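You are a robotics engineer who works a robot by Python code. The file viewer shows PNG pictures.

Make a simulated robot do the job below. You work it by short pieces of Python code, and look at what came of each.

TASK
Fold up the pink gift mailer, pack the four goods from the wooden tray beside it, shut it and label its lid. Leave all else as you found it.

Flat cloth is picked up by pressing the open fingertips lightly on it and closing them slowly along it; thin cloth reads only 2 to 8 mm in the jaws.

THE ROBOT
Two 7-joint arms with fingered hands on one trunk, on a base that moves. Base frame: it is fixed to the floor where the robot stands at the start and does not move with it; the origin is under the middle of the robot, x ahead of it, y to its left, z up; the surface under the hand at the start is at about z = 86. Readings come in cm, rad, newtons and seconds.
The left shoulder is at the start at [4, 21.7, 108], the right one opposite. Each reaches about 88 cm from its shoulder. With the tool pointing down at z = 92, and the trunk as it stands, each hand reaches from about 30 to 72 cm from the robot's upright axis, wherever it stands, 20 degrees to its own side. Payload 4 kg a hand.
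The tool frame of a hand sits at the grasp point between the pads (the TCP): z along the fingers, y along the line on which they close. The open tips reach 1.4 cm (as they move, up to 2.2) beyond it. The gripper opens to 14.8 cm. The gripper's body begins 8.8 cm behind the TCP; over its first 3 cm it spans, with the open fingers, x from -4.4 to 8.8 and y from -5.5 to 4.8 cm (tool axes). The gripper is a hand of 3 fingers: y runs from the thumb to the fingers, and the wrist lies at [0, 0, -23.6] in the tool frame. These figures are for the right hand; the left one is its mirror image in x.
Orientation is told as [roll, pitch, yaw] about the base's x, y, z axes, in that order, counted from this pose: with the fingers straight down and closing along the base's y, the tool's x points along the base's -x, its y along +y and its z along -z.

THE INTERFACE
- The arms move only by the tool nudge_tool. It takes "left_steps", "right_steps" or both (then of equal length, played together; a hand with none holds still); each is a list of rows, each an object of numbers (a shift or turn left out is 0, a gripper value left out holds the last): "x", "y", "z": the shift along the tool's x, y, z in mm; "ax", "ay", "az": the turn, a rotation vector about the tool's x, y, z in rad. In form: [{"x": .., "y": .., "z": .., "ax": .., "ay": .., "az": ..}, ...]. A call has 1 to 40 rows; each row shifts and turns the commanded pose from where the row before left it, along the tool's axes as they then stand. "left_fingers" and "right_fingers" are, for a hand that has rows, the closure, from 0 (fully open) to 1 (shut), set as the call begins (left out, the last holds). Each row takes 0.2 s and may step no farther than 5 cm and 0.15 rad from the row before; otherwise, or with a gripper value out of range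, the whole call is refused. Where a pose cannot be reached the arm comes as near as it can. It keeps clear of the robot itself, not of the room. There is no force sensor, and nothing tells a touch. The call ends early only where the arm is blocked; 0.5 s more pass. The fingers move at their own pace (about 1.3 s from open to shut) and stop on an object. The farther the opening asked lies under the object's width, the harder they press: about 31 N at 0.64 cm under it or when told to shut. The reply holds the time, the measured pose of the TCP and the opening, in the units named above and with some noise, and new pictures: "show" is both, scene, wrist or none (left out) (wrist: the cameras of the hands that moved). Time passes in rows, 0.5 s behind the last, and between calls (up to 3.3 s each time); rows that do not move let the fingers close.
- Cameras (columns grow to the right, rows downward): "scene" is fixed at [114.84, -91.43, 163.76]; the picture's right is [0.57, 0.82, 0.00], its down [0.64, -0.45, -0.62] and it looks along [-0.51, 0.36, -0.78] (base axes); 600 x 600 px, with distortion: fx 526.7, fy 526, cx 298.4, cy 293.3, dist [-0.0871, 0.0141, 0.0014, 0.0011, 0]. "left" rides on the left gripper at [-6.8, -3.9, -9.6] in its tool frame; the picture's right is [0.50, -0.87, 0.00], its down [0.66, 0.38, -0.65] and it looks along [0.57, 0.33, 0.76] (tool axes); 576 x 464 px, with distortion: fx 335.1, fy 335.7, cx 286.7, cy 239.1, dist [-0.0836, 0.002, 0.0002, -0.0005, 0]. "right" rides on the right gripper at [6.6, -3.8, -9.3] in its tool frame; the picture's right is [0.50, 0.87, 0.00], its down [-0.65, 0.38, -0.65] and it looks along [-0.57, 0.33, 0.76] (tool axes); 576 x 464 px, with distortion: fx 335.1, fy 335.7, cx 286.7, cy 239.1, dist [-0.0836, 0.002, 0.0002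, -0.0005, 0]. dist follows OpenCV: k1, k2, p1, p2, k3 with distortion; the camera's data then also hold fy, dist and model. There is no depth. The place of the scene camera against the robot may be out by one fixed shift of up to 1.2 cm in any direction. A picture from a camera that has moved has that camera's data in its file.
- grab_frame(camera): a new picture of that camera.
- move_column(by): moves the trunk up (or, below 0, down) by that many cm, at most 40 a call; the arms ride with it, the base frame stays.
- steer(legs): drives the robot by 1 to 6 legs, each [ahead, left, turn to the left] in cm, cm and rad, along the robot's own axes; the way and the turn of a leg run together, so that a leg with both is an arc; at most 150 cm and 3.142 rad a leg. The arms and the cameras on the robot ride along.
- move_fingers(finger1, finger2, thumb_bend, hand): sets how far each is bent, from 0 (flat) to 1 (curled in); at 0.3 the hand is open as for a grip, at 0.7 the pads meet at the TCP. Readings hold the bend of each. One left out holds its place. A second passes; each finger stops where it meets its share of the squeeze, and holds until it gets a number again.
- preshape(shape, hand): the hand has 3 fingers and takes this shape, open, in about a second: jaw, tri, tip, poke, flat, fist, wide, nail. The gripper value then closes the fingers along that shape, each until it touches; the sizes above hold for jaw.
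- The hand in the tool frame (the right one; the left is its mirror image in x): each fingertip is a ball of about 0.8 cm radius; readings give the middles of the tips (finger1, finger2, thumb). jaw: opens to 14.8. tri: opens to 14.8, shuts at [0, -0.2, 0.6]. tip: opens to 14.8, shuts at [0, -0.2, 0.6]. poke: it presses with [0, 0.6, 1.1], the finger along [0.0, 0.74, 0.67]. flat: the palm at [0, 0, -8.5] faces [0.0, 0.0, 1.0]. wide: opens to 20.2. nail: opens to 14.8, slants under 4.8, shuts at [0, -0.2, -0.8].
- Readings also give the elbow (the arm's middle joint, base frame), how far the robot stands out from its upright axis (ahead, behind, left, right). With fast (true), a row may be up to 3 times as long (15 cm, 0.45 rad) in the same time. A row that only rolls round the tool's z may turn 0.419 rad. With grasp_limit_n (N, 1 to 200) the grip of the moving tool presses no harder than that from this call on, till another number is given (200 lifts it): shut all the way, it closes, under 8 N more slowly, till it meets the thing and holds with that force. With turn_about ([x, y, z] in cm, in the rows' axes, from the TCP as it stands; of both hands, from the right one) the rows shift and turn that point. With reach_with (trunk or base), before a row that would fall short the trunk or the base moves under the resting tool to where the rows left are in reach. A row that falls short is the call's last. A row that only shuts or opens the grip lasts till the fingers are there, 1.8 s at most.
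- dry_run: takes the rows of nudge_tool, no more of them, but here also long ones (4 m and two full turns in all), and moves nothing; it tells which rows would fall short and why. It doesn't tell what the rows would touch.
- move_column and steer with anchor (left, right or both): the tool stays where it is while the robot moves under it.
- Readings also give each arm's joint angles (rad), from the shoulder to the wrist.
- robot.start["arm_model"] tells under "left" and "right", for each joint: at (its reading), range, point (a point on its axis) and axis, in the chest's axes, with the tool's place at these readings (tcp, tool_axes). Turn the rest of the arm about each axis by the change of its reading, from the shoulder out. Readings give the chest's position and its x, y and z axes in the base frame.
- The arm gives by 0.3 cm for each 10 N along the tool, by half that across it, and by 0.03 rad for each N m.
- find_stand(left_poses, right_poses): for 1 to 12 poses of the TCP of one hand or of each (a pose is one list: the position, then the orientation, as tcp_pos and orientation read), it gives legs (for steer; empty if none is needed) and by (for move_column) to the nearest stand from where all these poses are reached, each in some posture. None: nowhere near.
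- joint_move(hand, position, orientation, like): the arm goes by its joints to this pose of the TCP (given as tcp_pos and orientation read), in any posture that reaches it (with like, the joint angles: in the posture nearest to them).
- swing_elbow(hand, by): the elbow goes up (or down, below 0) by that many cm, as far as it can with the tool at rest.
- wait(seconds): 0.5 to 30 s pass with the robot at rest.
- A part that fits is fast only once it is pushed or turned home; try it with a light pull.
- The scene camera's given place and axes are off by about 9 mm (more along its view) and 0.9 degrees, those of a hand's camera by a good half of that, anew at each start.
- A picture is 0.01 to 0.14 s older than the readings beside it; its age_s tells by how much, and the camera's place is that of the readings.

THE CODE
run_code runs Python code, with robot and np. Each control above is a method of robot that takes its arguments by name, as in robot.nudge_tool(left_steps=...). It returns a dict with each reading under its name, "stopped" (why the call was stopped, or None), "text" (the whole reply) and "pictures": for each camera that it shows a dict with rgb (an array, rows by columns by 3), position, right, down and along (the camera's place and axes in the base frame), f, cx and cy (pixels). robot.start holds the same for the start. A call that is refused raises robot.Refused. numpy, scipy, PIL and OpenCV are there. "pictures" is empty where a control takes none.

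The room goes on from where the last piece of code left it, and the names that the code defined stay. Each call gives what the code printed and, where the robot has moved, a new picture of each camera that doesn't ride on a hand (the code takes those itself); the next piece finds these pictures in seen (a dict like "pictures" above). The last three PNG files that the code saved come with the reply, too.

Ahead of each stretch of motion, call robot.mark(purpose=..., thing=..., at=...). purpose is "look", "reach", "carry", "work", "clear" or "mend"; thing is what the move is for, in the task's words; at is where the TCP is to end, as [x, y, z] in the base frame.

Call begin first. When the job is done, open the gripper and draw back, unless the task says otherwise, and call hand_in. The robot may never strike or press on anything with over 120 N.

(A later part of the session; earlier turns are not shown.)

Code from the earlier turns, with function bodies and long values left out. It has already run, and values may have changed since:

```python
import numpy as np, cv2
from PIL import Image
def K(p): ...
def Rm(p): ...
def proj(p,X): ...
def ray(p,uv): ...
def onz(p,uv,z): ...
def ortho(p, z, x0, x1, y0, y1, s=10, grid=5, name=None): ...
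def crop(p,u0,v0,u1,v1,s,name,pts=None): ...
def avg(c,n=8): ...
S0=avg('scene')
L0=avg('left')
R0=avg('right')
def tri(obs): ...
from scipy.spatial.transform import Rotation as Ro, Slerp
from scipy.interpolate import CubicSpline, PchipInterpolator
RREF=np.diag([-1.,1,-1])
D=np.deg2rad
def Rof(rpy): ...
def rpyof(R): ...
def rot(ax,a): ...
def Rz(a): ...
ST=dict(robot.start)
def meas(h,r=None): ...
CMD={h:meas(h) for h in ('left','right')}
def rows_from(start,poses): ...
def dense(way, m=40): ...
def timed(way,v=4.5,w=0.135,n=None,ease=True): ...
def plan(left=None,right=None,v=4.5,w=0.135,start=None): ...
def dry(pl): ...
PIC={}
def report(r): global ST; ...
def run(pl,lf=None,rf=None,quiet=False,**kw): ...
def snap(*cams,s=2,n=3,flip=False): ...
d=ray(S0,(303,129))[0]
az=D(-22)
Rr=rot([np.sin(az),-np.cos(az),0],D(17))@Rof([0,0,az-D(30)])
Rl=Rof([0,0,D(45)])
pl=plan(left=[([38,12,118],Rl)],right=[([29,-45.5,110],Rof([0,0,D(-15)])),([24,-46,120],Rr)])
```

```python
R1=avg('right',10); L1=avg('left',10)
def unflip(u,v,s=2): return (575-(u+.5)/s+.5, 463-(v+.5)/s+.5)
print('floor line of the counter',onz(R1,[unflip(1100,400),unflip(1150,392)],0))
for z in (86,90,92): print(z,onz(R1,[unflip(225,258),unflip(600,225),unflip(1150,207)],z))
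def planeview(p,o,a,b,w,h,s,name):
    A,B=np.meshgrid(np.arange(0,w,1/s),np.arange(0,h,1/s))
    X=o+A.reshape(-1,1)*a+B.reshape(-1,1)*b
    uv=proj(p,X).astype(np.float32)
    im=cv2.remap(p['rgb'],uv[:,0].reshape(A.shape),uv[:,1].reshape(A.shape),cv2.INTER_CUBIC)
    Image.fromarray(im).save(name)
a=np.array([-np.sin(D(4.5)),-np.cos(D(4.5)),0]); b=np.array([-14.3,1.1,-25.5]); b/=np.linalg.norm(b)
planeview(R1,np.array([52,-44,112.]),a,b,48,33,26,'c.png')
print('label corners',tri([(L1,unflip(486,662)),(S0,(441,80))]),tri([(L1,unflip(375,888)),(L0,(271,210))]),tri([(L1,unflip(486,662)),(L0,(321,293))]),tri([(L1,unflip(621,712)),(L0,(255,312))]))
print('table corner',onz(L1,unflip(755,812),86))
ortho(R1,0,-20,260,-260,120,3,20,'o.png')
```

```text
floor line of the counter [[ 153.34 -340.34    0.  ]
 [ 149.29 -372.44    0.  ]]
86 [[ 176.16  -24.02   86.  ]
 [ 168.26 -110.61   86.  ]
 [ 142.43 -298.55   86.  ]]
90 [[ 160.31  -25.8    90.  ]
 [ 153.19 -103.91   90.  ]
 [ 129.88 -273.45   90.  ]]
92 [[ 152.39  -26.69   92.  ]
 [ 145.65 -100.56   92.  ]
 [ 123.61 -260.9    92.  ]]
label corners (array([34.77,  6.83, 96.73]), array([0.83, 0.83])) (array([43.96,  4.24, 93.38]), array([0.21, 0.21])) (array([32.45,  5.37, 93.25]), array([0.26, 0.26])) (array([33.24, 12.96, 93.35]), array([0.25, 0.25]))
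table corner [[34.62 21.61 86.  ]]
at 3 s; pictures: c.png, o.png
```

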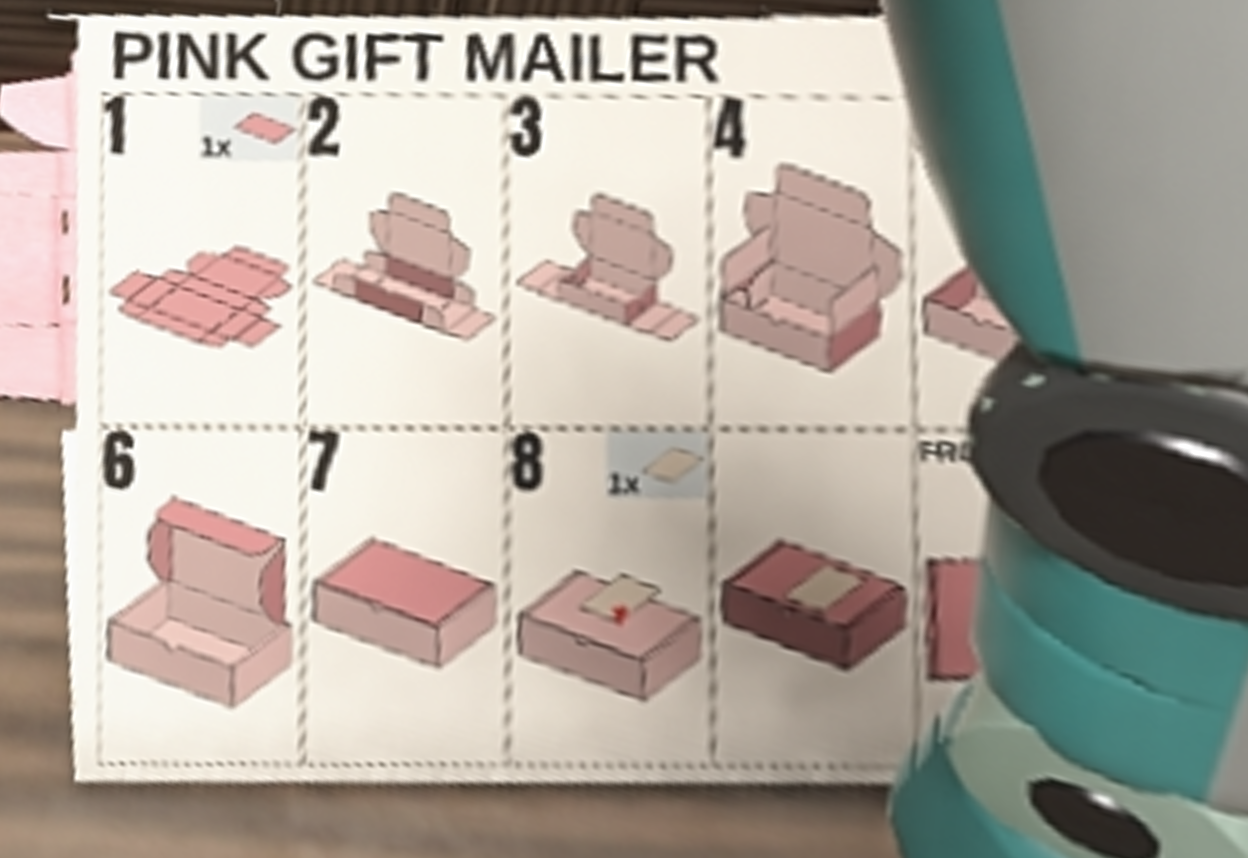

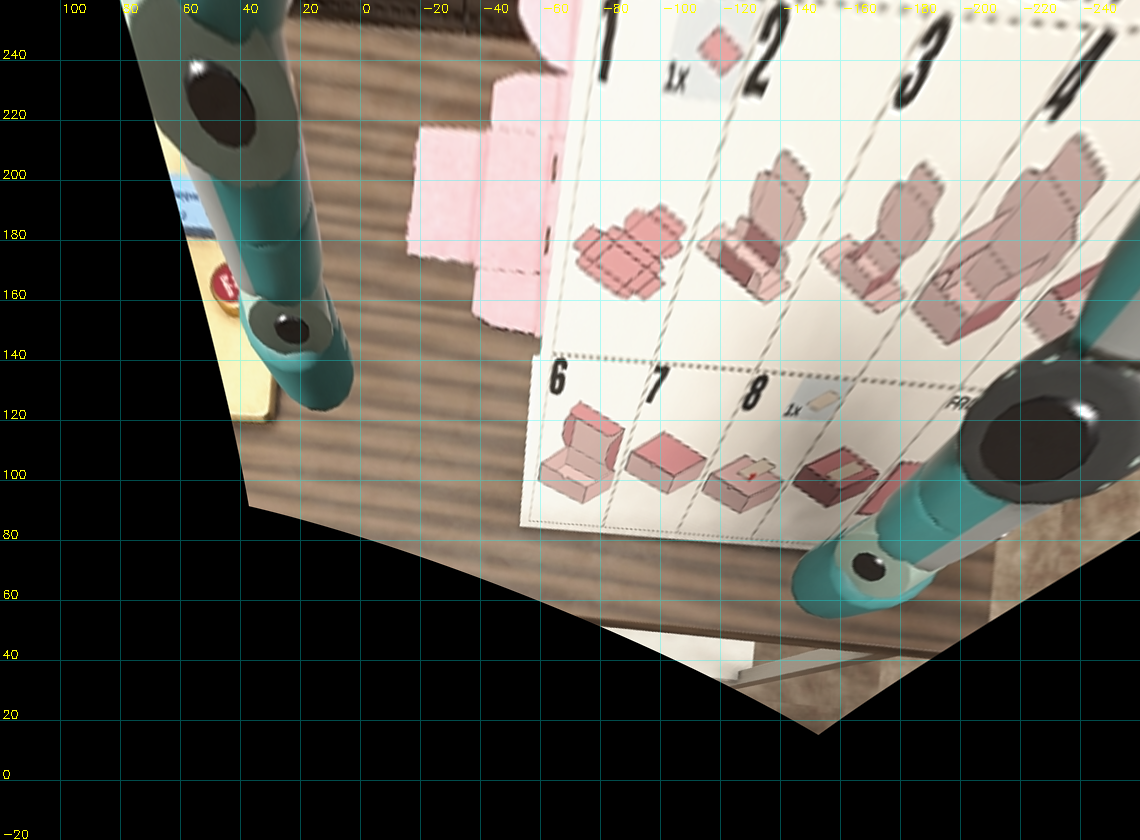

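```python
def base(): return np.array(ST['robot x, y, heading'],float)
def resync(r,hands=('left','right')):
    global ST
    ST={**ST,**r}
    for h in hands: CMD[h]=meas(h)
def leg_to(b,x,y,hd):
    # constant body-frame velocity arc from pose b to (x,y,hd)
    th=hd-b[2]; d=(Rz(-b[2])@np.array([x-b[0],y-b[1],0]))[:2]
    if abs(th)<1e-6: return [float(d[0]),float(d[1]),0.]
    V=np.array([[np.sin(th),-(1-np.cos(th))],[1-np.cos(th),np.sin(th)]])/th
    v=np.linalg.solve(V,d); return [float(v[0]),float(v[1]),float(th)]
robot.mark(purpose='reach',thing='pink gift mailer (drive round the table to its side)',at=[80,-60,118])
r=robot.steer(legs=[leg_to(base(),-5,-20,D(-17))]); resync(r); report(r); print(base(),r['stands out'])
snap('right',flip=True,n=8); R2=PIC['right']
planeview(R2,np.array([52,-44,112.]),a,b,48,33,26,'c.png')
```

```text
left pos [ 34.68 -19.78 117.94] err [0. 0. 0.] rot err [0.0, 0.0, 0.0] gap 14.83 bend [0.3, 0.3, 0.3] q [2.409, 0.49, -1.653, 1.644, -1.634, 2.288, -0.398]
right pos [  4.2  -70.86 120.06] err [0. 0. 0.] rot err [0.0, 0.0, 0.0] gap 14.8 bend [0.3, 0.3, 0.3] q [0.592, 2.354, 0.003, 1.894, -1.548, 2.066, 1.984]
t 5.4 stopped: None []
[ -4.9  -19.52  -0.3 ] [48.6, 27.6, 42.5, 55.4]
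at 5 s; pictures: scene, right.png, c.png
```

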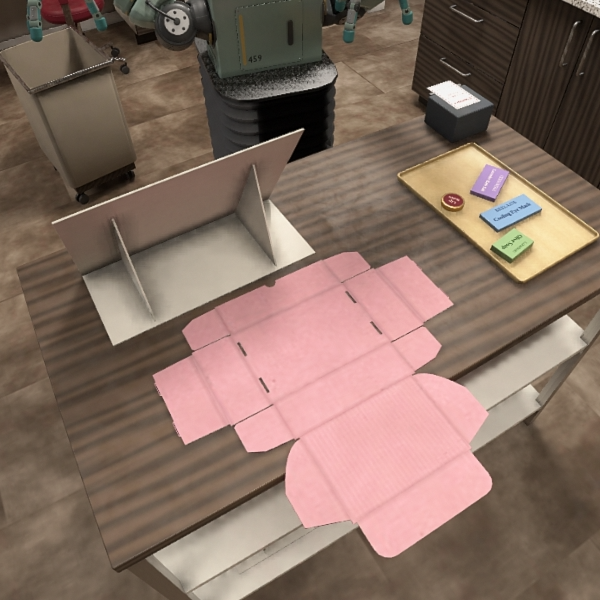

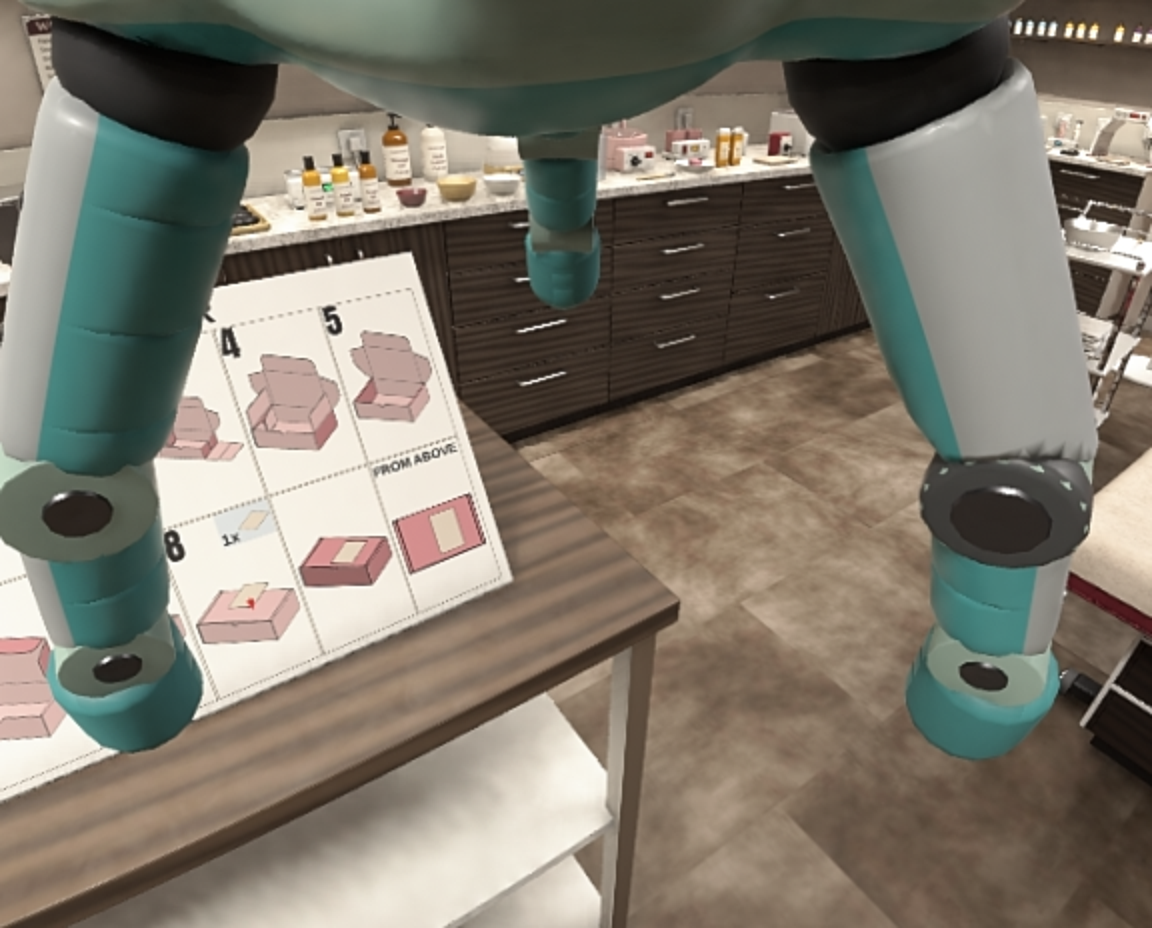

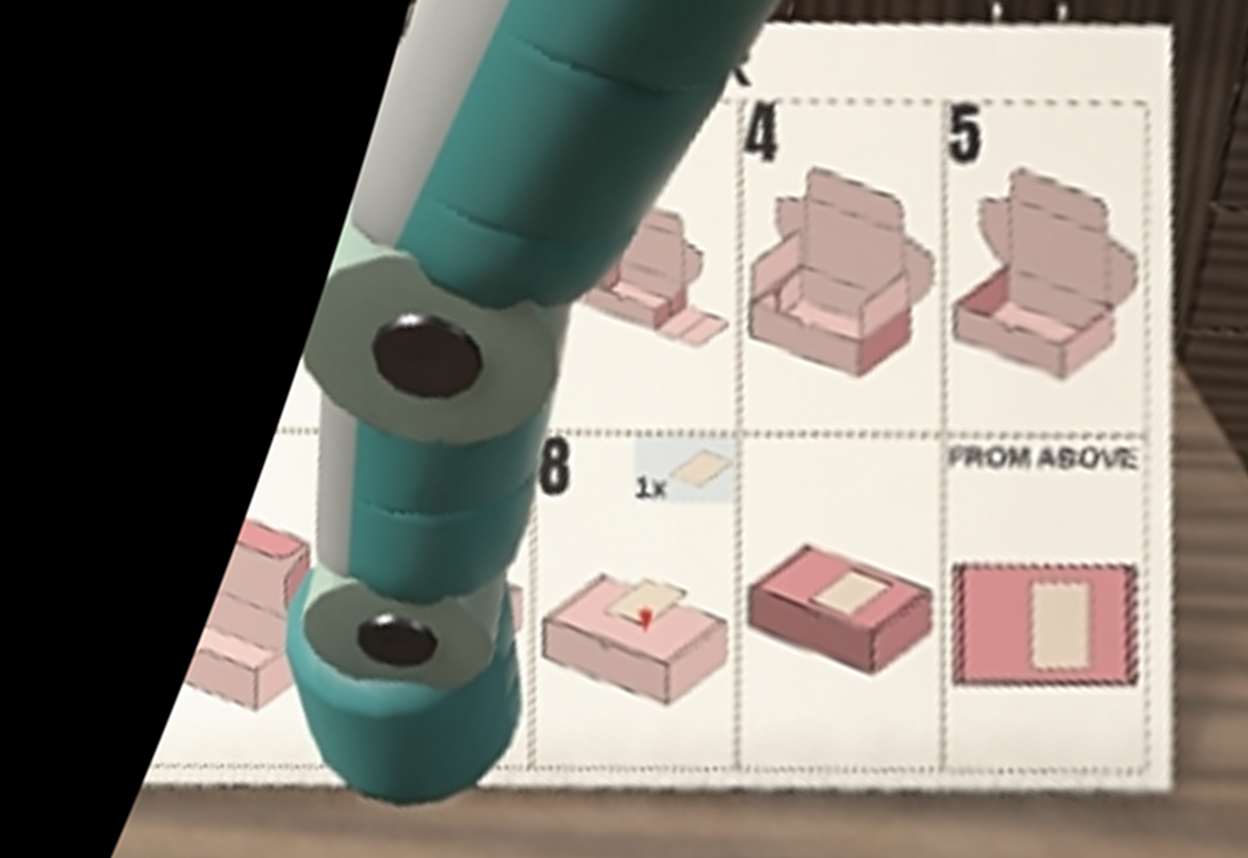

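```python
print('floor line',onz(R2,[unflip(510,440),unflip(610,411),unflip(725,373),unflip(870,326)],0))
print('bed base',onz(R2,[unflip(1085,725),unflip(1150,790),unflip(1062,685)],0))
for z in (55,65,75): print('bed top',z,onz(R2,[unflip(1072,560),unflip(1150,605),unflip(1095,490),unflip(1150,448)],z))
print('table corner',onz(R2,unflip(679,605),86))
for nm,a1,a2 in [('bottle',(631,152),(309,157)),('bowl',(767,190),(456,181)),('door line top',(748,230),(445,224)),('handle',(666,250),(361,252))]:
    print(nm,tri([(R1,unflip(*a1)),(R2,unflip(*a2))]))
for z in (84,86,88,90): print(z,onz(R2,[unflip(235,243),unflip(520,207),unflip(800,165)],z))
ortho(R2,0,-40,220,-420,-60,3.3,20,'o.png')
def cropf(p,u0,v0,u1,v1,s,name):
    a=p['rgb'][::-1,::-1]
    Image.fromarray(a).crop((u0//2,v0//2,u1//2,v1//2)).resize((int((u1-u0)*s),int((v1-v0)*s)),Image.BICUBIC).save(name)
cropf(R2,220,100,900,460,1.8,'c.png')
```

```text
floor line [[ 171.6  -176.25    0.  ]
 [ 164.89 -218.59    0.  ]
 [ 158.81 -279.87    0.  ]
 [ 148.1  -381.83    0.  ]]
bed base [[  -9.65 -206.45   -0.  ]
 [ -25.87 -199.85    0.  ]
 [  -1.58 -214.26    0.  ]]
bed top 55 [[   5.84 -178.1    55.  ]
 [  -6.8  -176.52   55.  ]
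 [   9.92 -204.14   55.  ]
 [   6.55 -232.21   55.  ]]
bed top 65 [[   4.5  -162.28   65.  ]
 [  -6.38 -160.92   65.  ]
 [   8.01 -184.69   65.  ]
 [   5.12 -208.84   65.  ]]
bed top 75 [[   3.16 -146.45   75.  ]
 [  -5.95 -145.31   75.  ]
 [   6.1  -165.23   75.  ]
 [   3.68 -185.47   75.  ]]
table corner [[ 21.93 -96.52  86.  ]]
bottle (array([ 187.78, -128.05,   99.71]), array([0.04, 0.04]))
bowl (array([ 176.75, -166.11,   89.68]), array([0.27, 0.27]))
door line top (array([ 176.86, -161.31,   78.32]), array([0.08, 0.08]))
handle (array([ 175.15, -133.63,   75.57]), array([0.08, 0.08]))
84 [[ 175.48 -101.74   84.  ]
 [ 158.85 -176.08   84.  ]
 [ 154.15 -305.4    84.  ]]
86 [[ 167.1  -100.     86.  ]
 [ 151.23 -170.87   86.  ]
 [ 146.76 -294.13   86.  ]]
88 [[ 158.71  -98.26   88.  ]
 [ 143.62 -165.65   88.  ]
 [ 139.37 -282.86   88.  ]]
90 [[ 150.32  -96.52   90.  ]
 [ 136.01 -160.43   90.  ]
 [ 131.97 -271.59   90.  ]]
at 5 s; pictures: o.png, c.png
```

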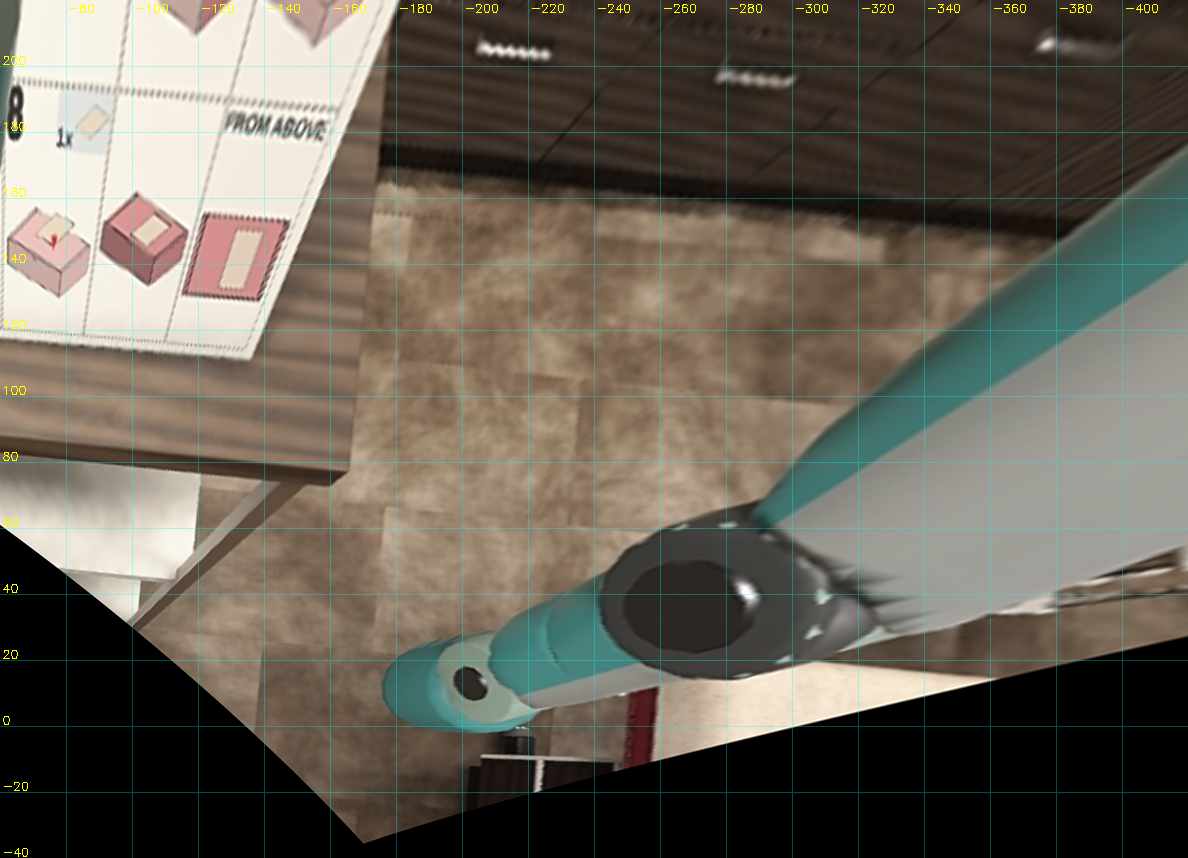

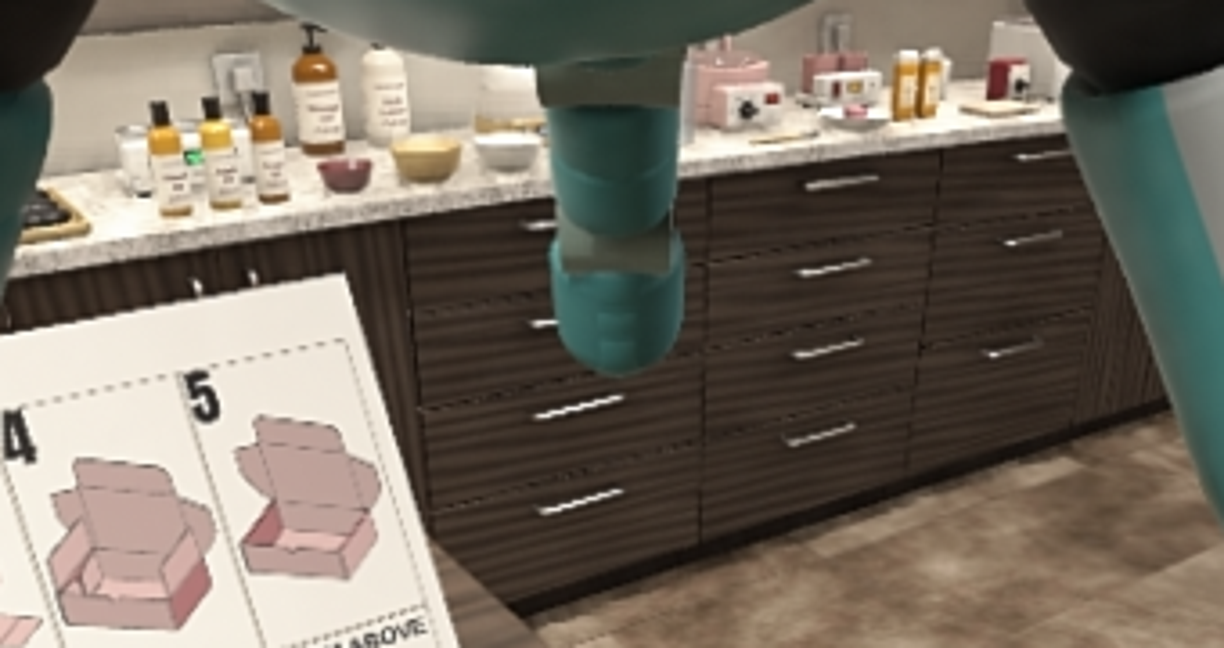

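```python
r=robot.steer(legs=[leg_to(base(),-11,-72,D(-24))]); resync(r); report(r); print(base(),r['stands out'])
snap('right','left',flip=True,n=5); R3=PIC['right']; L3=PIC['left']; S3=avg('scene')
```

```text
left pos [ 29.   -76.07 117.92] err [0. 0. 0.] rot err [0.0, 0.0, 0.0] gap 14.83 bend [0.3, 0.3, 0.3] q [2.41, 0.497, -1.653, 1.651, -1.634, 2.288, -0.396]
right pos [  -7.44 -123.28  120.08] err [0. 0. 0.] rot err [0.0, 0.0, 0.0] gap 14.8 bend [0.3, 0.3, 0.3] q [0.59, 2.358, 0.01, 1.897, -1.545, 2.068, 1.988]
t 8.4 stopped: None []
[-10.94 -71.56  -0.42] [48.6, 27.6, 42.6, 55.5]
at 8 s; pictures: scene, right.png, left.png
```

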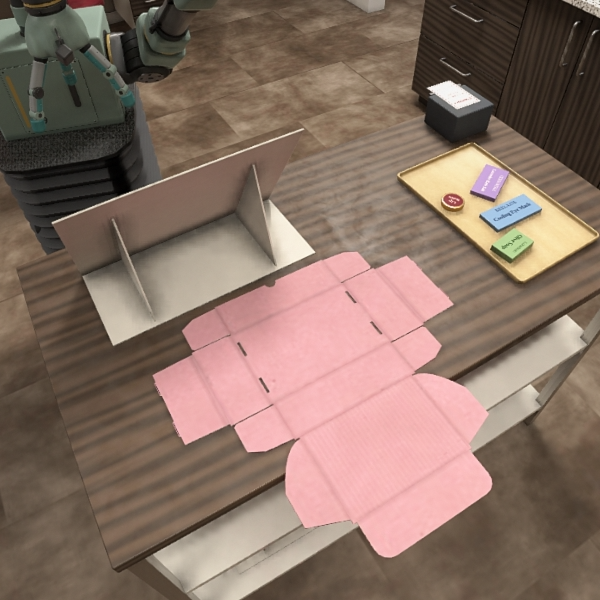

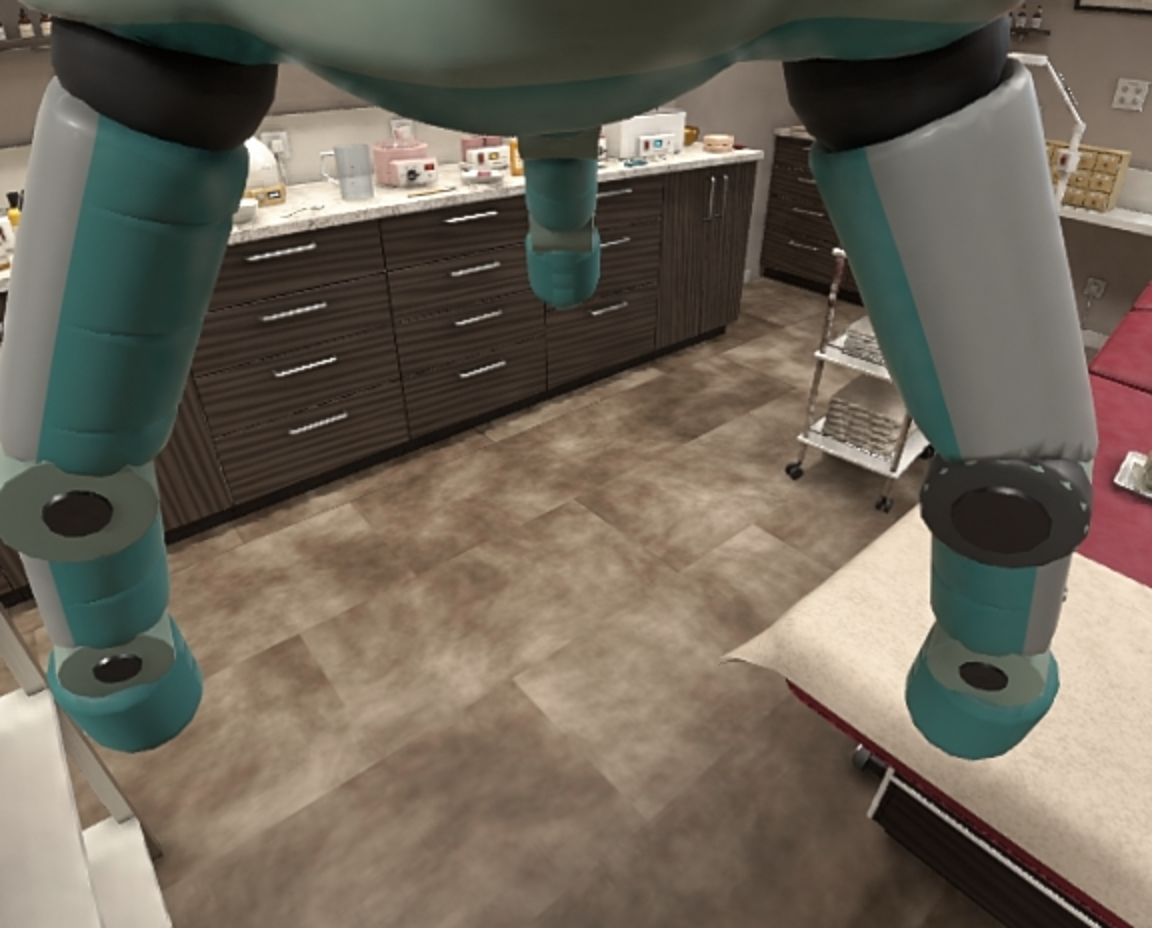

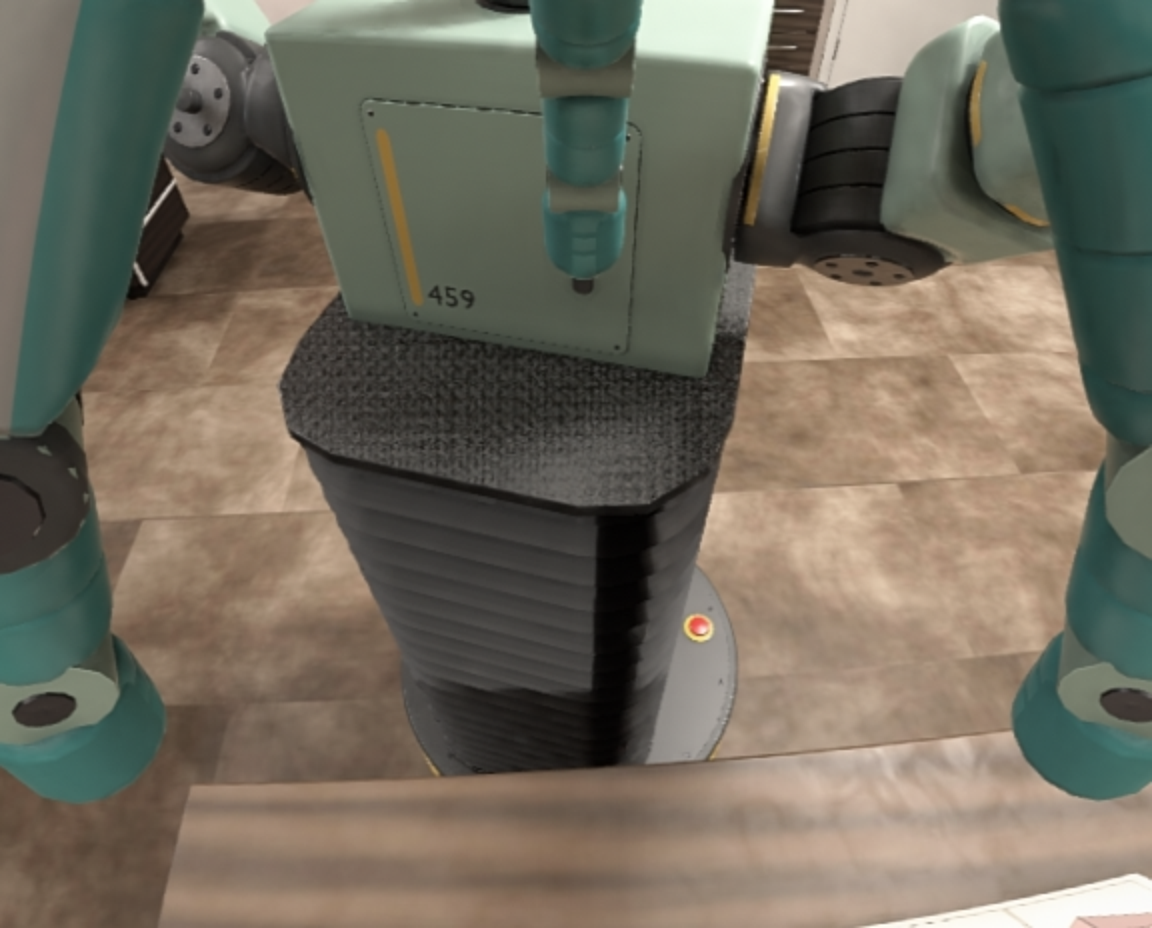

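```python
print('table corner',tri([(L3,unflip(191,786)),(R2,unflip(679,605))]),tri([(L3,unflip(191,786)),(R2,unflip(679,605)),(S0,(17,269))]))
print('card BL',tri([(R0,(270,145)),(R1,unflip(492,811))]),'card TR',tri([(R2,unflip(412,252)),(S0,(52,222))]),'card TL',tri([(R1,unflip(416,340)),(S0,(303,129))]))
print('blank corner',tri([(R0,(246,359.5)),(R1,unflip(275,564))]),tri([(S0,(406.5,255.5)),(R1,unflip(275,564))]))
print('bed base',onz(R3,[unflip(871,818)],0),tri([(R2,unflip(1083,725)),(R3,unflip(871,818))]))
for z in (50,55,60,65,70): print(z,onz(R3,[unflip(790,690),unflip(1100,925),unflip(723,660)],z).ravel(),onz(R2,[unflip(1070,590),unflip(1150,632)],z).ravel())
print('toe',onz(R3,[unflip(170,545),unflip(410,453),unflip(720,335)],0))
print('handle',tri([(R2,unflip(541,378)),(R3,unflip(319,423))]),tri([(R2,unflip(541,326)),(R3,unflip(306,367))]))
print('table far leg',onz(R3,unflip(160,855),0))
for z in (88,92,96): print('column top',z,[(Rz(-base()[2])@(q-np.r_[base()[:2],0])).round(1).tolist() for q in onz(L3,[unflip(330,455),unflip(600,508),unflip(715,460),unflip(280,385)],z)])
print('col corner',tri([(L3,unflip(650,505)),(S3,(88,163))]))
crop(S3,0,0,200,280,4,'c.png',pts=[meas('left')[0]+meas('left')[1]@np.array(t) for t in ST['left_fingertips']])
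```

```text
table corner (array([ 23.36, -98.86,  83.78]), array([0.49, 0.49])) (array([ 23.44, -99.14,  83.4 ]), array([0.52, 0.53, 0.15]))
card BL (array([ 36.05, -45.67,  87.43]), array([0.22, 0.22])) card TR (array([ 48.64, -89.4 , 110.9 ]), array([0.13, 0.13])) card TL (array([ 51.82, -46.87, 111.48]), array([0.3, 0.3]))
blank corner (array([ 67.43, -33.16,  84.68]), array([0.46, 0.46])) (array([ 68.09, -32.81,  85.1 ]), array([0.63, 0.63]))
bed base [[  -8.59 -203.69    0.  ]] (array([  -8.96, -199.62,    5.84]), array([0.11, 0.11]))
50 [   5.74 -178.95   50.    -35.86 -174.     50.     15.55 -176.95   50.  ] [   3.99 -177.4    50.     -8.79 -177.33   50.  ]
55 [   4.43 -174.85   55.    -34.46 -170.23   55.     13.6  -172.99   55.  ] [   3.48 -170.05   55.     -8.46 -169.99   55.  ]
60 [   3.12 -170.76   60.    -33.06 -166.46   60.     11.66 -169.02   60.  ] [   2.98 -162.7    60.     -8.13 -162.64   60.  ]
65 [   1.82 -166.67   65.    -31.66 -162.69   65.      9.71 -165.06   65.  ] [   2.48 -155.34   65.     -7.8  -155.29   65.  ]
70 [   0.51 -162.57   70.    -30.26 -158.91   70.      7.76 -161.1    70.  ] [   1.97 -147.99   70.     -7.48 -147.95   70.  ]
toe [[ 174.67 -136.86    0.  ]
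 [ 165.66 -216.42    0.  ]
 [ 148.06 -382.4     0.  ]]
handle (array([ 166.5 , -187.16,   23.71]), array([0.29, 0.29])) (array([ 164.33, -186.24,   43.8 ]), array([0.3, 0.3]))
table far leg [[  82.08 -102.85   -0.  ]]
column top 88 [[18.6, -13.0, 88.0], [17.9, 8.5, 88.0], [11.2, 15.9, 88.0], [12.7, -21.3, 88.0]]
column top 92 [[21.3, -10.3, 92.0], [20.7, 9.1, 92.0], [14.7, 15.8, 92.0], [16.0, -17.7, 92.0]]
column top 96 [[24.1, -7.5, 96.0], [23.5, 9.7, 96.0], [18.2, 15.6, 96.0], [19.4, -14.1, 96.0]]
col corner (array([ 15.93, -73.31,  96.58]), array([3.62, 3.62]))
at 8 s; pictures: c.png
```

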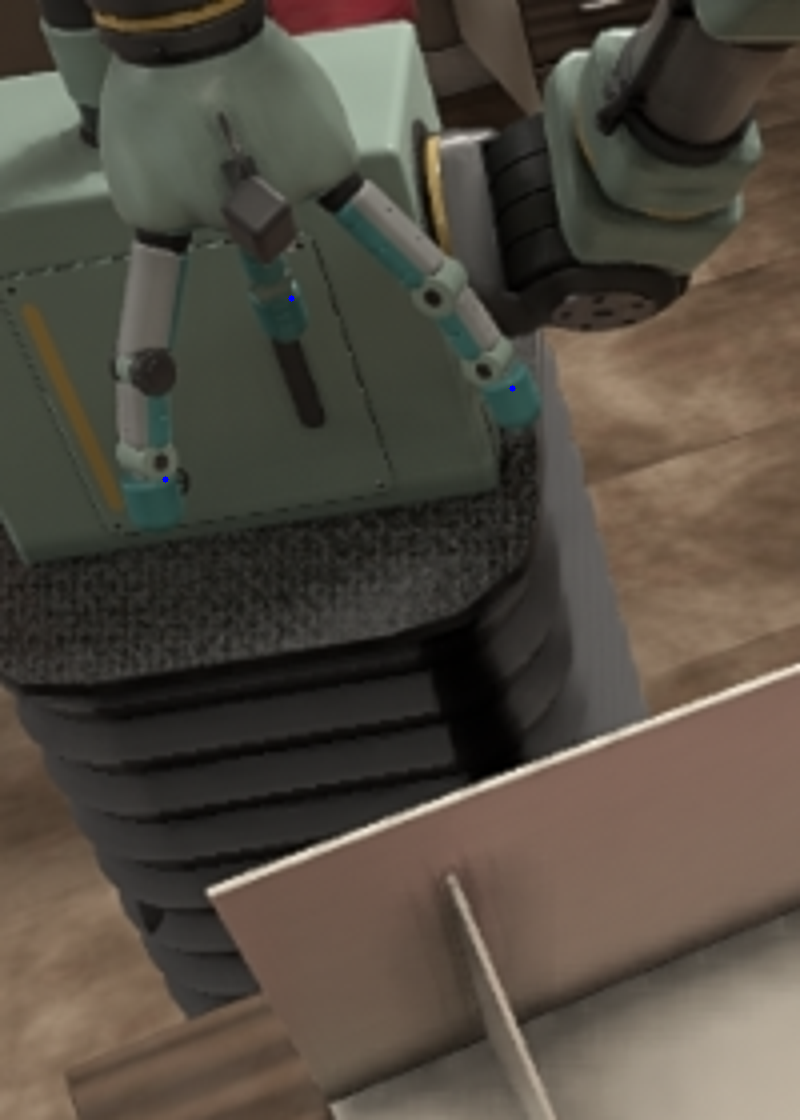

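```python
def legs_via(pts):
    b=base(); L=[]
    for x,y,h in pts:
        L.append(leg_to(b,x,y,D(h))); b=np.array([x,y,D(h)])
    return L
def trace(L):
    b=base().copy(); out=[]
    for l in L:
        for k in range(20):
            b[2]+=l[2]/40; b[:2]+=(Rz(b[2])@np.array([l[0],l[1],0])/20)[:2]; b[2]+=l[2]/40; out.append(b.copy())
    return np.array(out)
L=legs_via([(-12,-113,-15),(16,-137,10),(70,-146,55),(124,-140,112)])
T=trace(L)
for nm,c in [('table NR',(23.4,-99)),('table FR',(88,-104.5)),('bed',(15,-177))]: print(nm,np.linalg.norm(T[:,:2]-c,axis=1).min())
print(T[-1],T[:,0].max())
r=robot.steer(legs=L); resync(r); report(r); print(base(),r['stands out'])
snap('right',flip=True,n=5); R4=PIC['right']; S4=avg('scene')
```

```text
table NR 35.68656503953406
table FR 45.18122000583387
bed 36.401183508989945
[ 124.01 -140.      1.95] 124.00958995081021
left pos [  98.6  -109.96  117.97] err [0. 0. 0.] rot err [0.0, 0.0, 0.0] gap 14.83 bend [0.3, 0.3, 0.3] q [2.409, 0.49, -1.651, 1.646, -1.634, 2.286, -0.394]
right pos [ 157.57 -101.51  120.16] err [0. 0. 0.] rot err [0.0, 0.0, 0.0] gap 14.8 bend [0.3, 0.3, 0.3] q [0.592, 2.354, 0.003, 1.894, -1.548, 2.066, 1.983]
t 19.2 stopped: None ['cut short: leg 4']
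[ 123.71 -140.81    1.95] [48.6, 27.6, 42.6, 55.2]
at 19 s; pictures: scene, right.png
```

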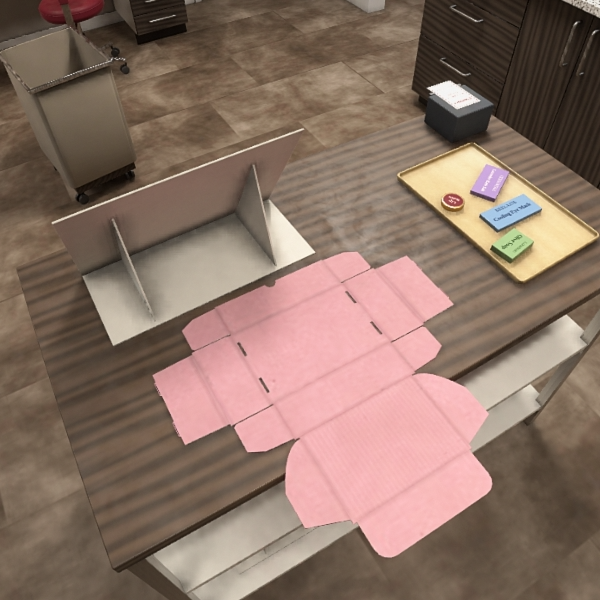

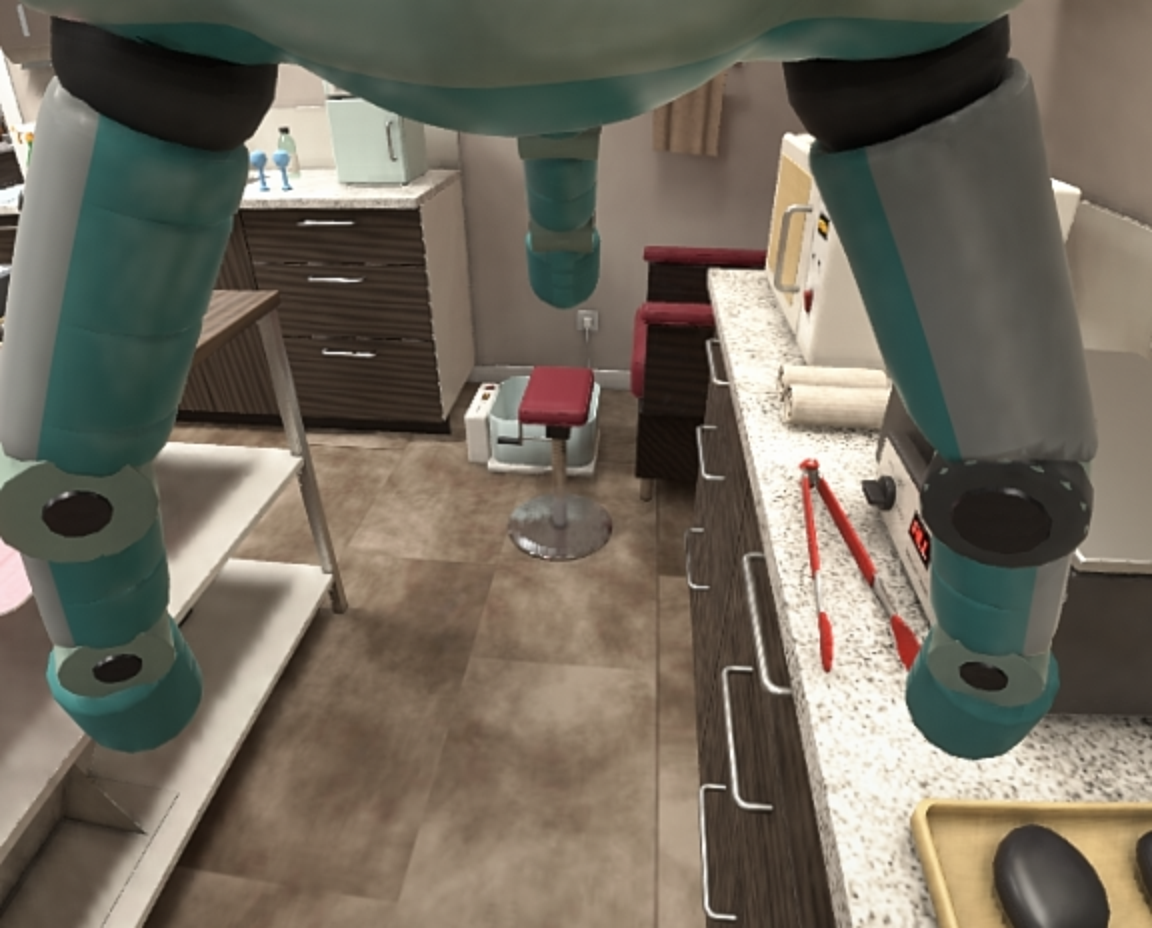

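```python
def toolcam(p,pose):
    q=dict(p); t,R=pose
    q['position']=R.T@(p['position']-t)
    for k in ('right','down','along'): q[k]=R.T@p[k]
    return q
TR=toolcam(R0,meas('right',robot.start)); TL=toolcam(L0,meas('left',robot.start))
print(TR['position'],TL['position'])
def onplane(p,uv,n,c):
    d=ray(p,uv); n=np.array(n,float); t=(c-n@p['position'])/(d@n); return p['position']+d*t[:,None]
h2=lambda u,v:((u+.5)/2-.5,(v+.5)/2-.5)
for off in (0.7,0.85,1.0):
    print(off,'thumb PIP,DIP',onplane(TR,[h2(152,402),h2(168,251)],[1,0,0],off).tolist().__repr__()[:0],onplane(TR,[h2(152,402),h2(168,251)],[1,0,0],off).ravel())
print('thumb axis pts',onplane(TR,[h2(250,850),h2(170,235),h2(175,170)],[1,0,0],0))
tips=np.array(robot.start['right_fingertips'])
a=np.array(Image.fromarray(R0['rgb']).resize((1152,928),Image.BICUBIC))
for t in tips:
    c=proj(TR,t)[0]; dist=np.linalg.norm(t-TR['position'])
    sph=t+0.8*(lambda v:v/np.linalg.norm(v,axis=1,keepdims=True))(np.random.randn(3000,3))
    hull=cv2.convexHull(((proj(TR,sph)+.5)*2).astype(np.int32)); cv2.polylines(a,[hull],True,(255,0,0),1)
Image.fromarray(a).save('c.png')
for z in (82,84,86): print(z,onz(R4,[unflip(845,925),unflip(775,600),unflip(708,272)],z).ravel())
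print('stool',onz(R4,[unflip(560,560)],0),'leg',onz(R4,unflip(340,612),0),'corner',onz(R4,unflip(279,291),84))
```

```text
[ 6.78 -3.93 -9.31] [-6.72 -3.85 -9.54]
0.7 thumb PIP,DIP  [ 0.7  -6.02 -3.09  0.7  -7.22 -0.08]
0.85 thumb PIP,DIP  [ 0.85 -5.97 -3.25  0.85 -7.14 -0.31]
1.0 thumb PIP,DIP  [ 1.   -5.92 -3.4   1.   -7.06 -0.54]
thumb axis pts [[ 0.   -3.31 -7.19]
 [ 0.   -7.78  1.44]
 [ 0.   -8.71  3.61]]
82 [173.91 -94.51  82.   176.07 -66.68  82.   186.21  32.19  82.  ]
84 [173.18 -95.27  84.   175.25 -68.67  84.   184.94  25.78  84.  ]
86 [172.45 -96.02  86.   174.42 -70.67  86.   183.66  19.38  86.  ]
stool [[152.9   31.06   0.  ]] leg [[96.33 10.37  0.  ]] corner [[98.64 14.6  84.  ]]
at 19 s; pictures: c.png
```

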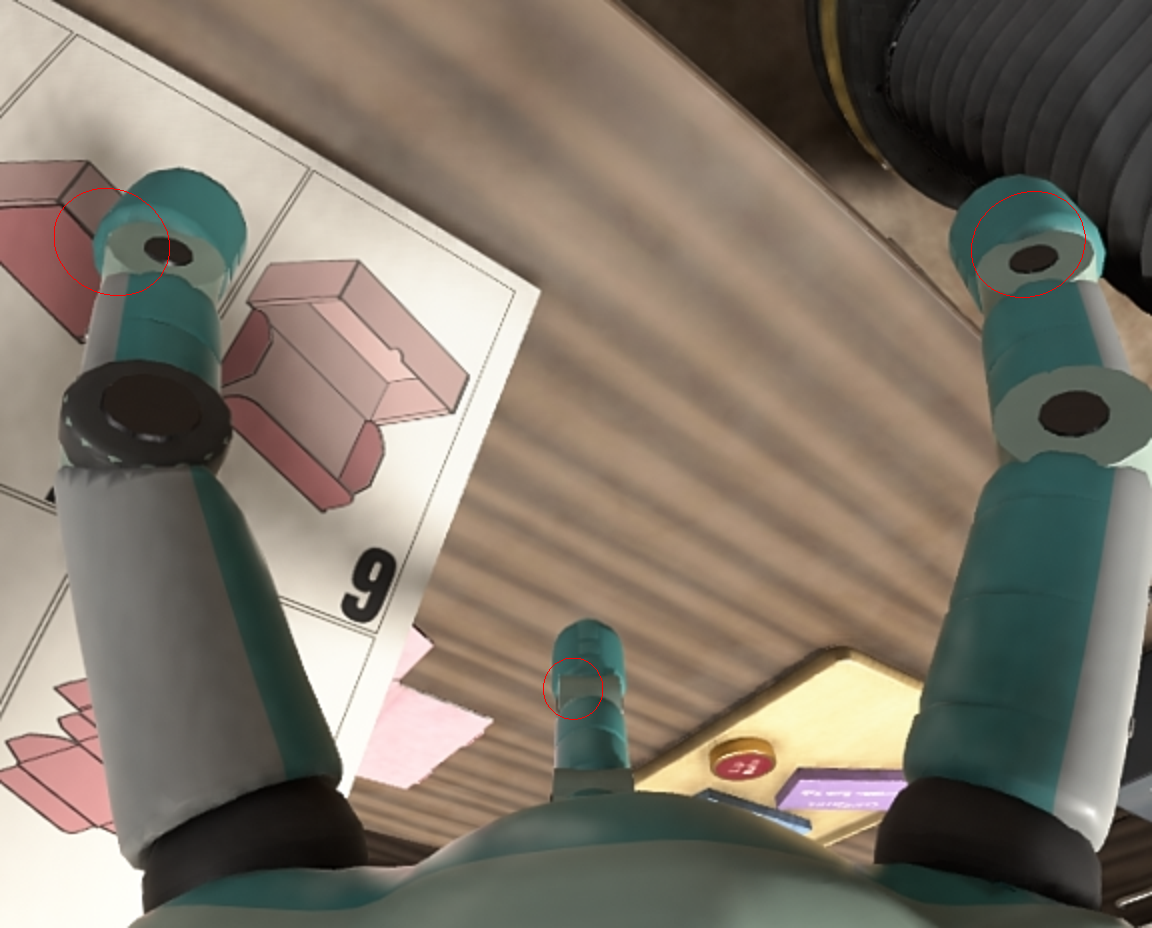

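```python
L=legs_via([(133,-108,175.5),(136.3,-64.7,175.5)])
T=trace(L); print(T[::4])
robot.mark(purpose='reach',thing='pink gift mailer (stand in front of it)',at=[98,-74,118])
r=robot.steer(legs=L); resync(r); report(r); print(base(),r['stands out'])
snap('right','left',flip=True,n=5); R5=PIC['right']; L5=PIC['left']; S5=avg('scene'); ST5=dict(ST)
```

```text
[[ 125.   -139.56    2.01]
 [ 129.43 -133.92    2.23]
 [ 132.5  -127.44    2.45]
 [ 134.07 -120.45    2.67]
 [ 134.05 -113.27    2.9 ]
 [ 133.17 -105.83    3.06]
 [ 133.83  -97.17    3.06]
 [ 134.49  -88.51    3.06]
 [ 135.15  -79.85    3.06]
 [ 135.81  -71.19    3.06]]
left pos [ 97.8  -73.99 117.86] err [0. 0. 0.] rot err [0.0, 0.0, 0.0] gap 14.83 bend [0.3, 0.3, 0.3] q [2.409, 0.494, -1.653, 1.648, -1.634, 2.288, -0.396]
right pos [116.83 -17.58 120.27] err [0. 0. 0.] rot err [0.0, 0.0, 0.0] gap 14.8 bend [0.3, 0.3, 0.3] q [0.59, 2.356, 0.007, 1.895, -1.546, 2.066, 1.986]
t 24.9 stopped: None []
[136.99 -65.24   3.05] [48.6, 27.6, 43.0, 54.9]
at 25 s; pictures: scene, right.png, left.png
```

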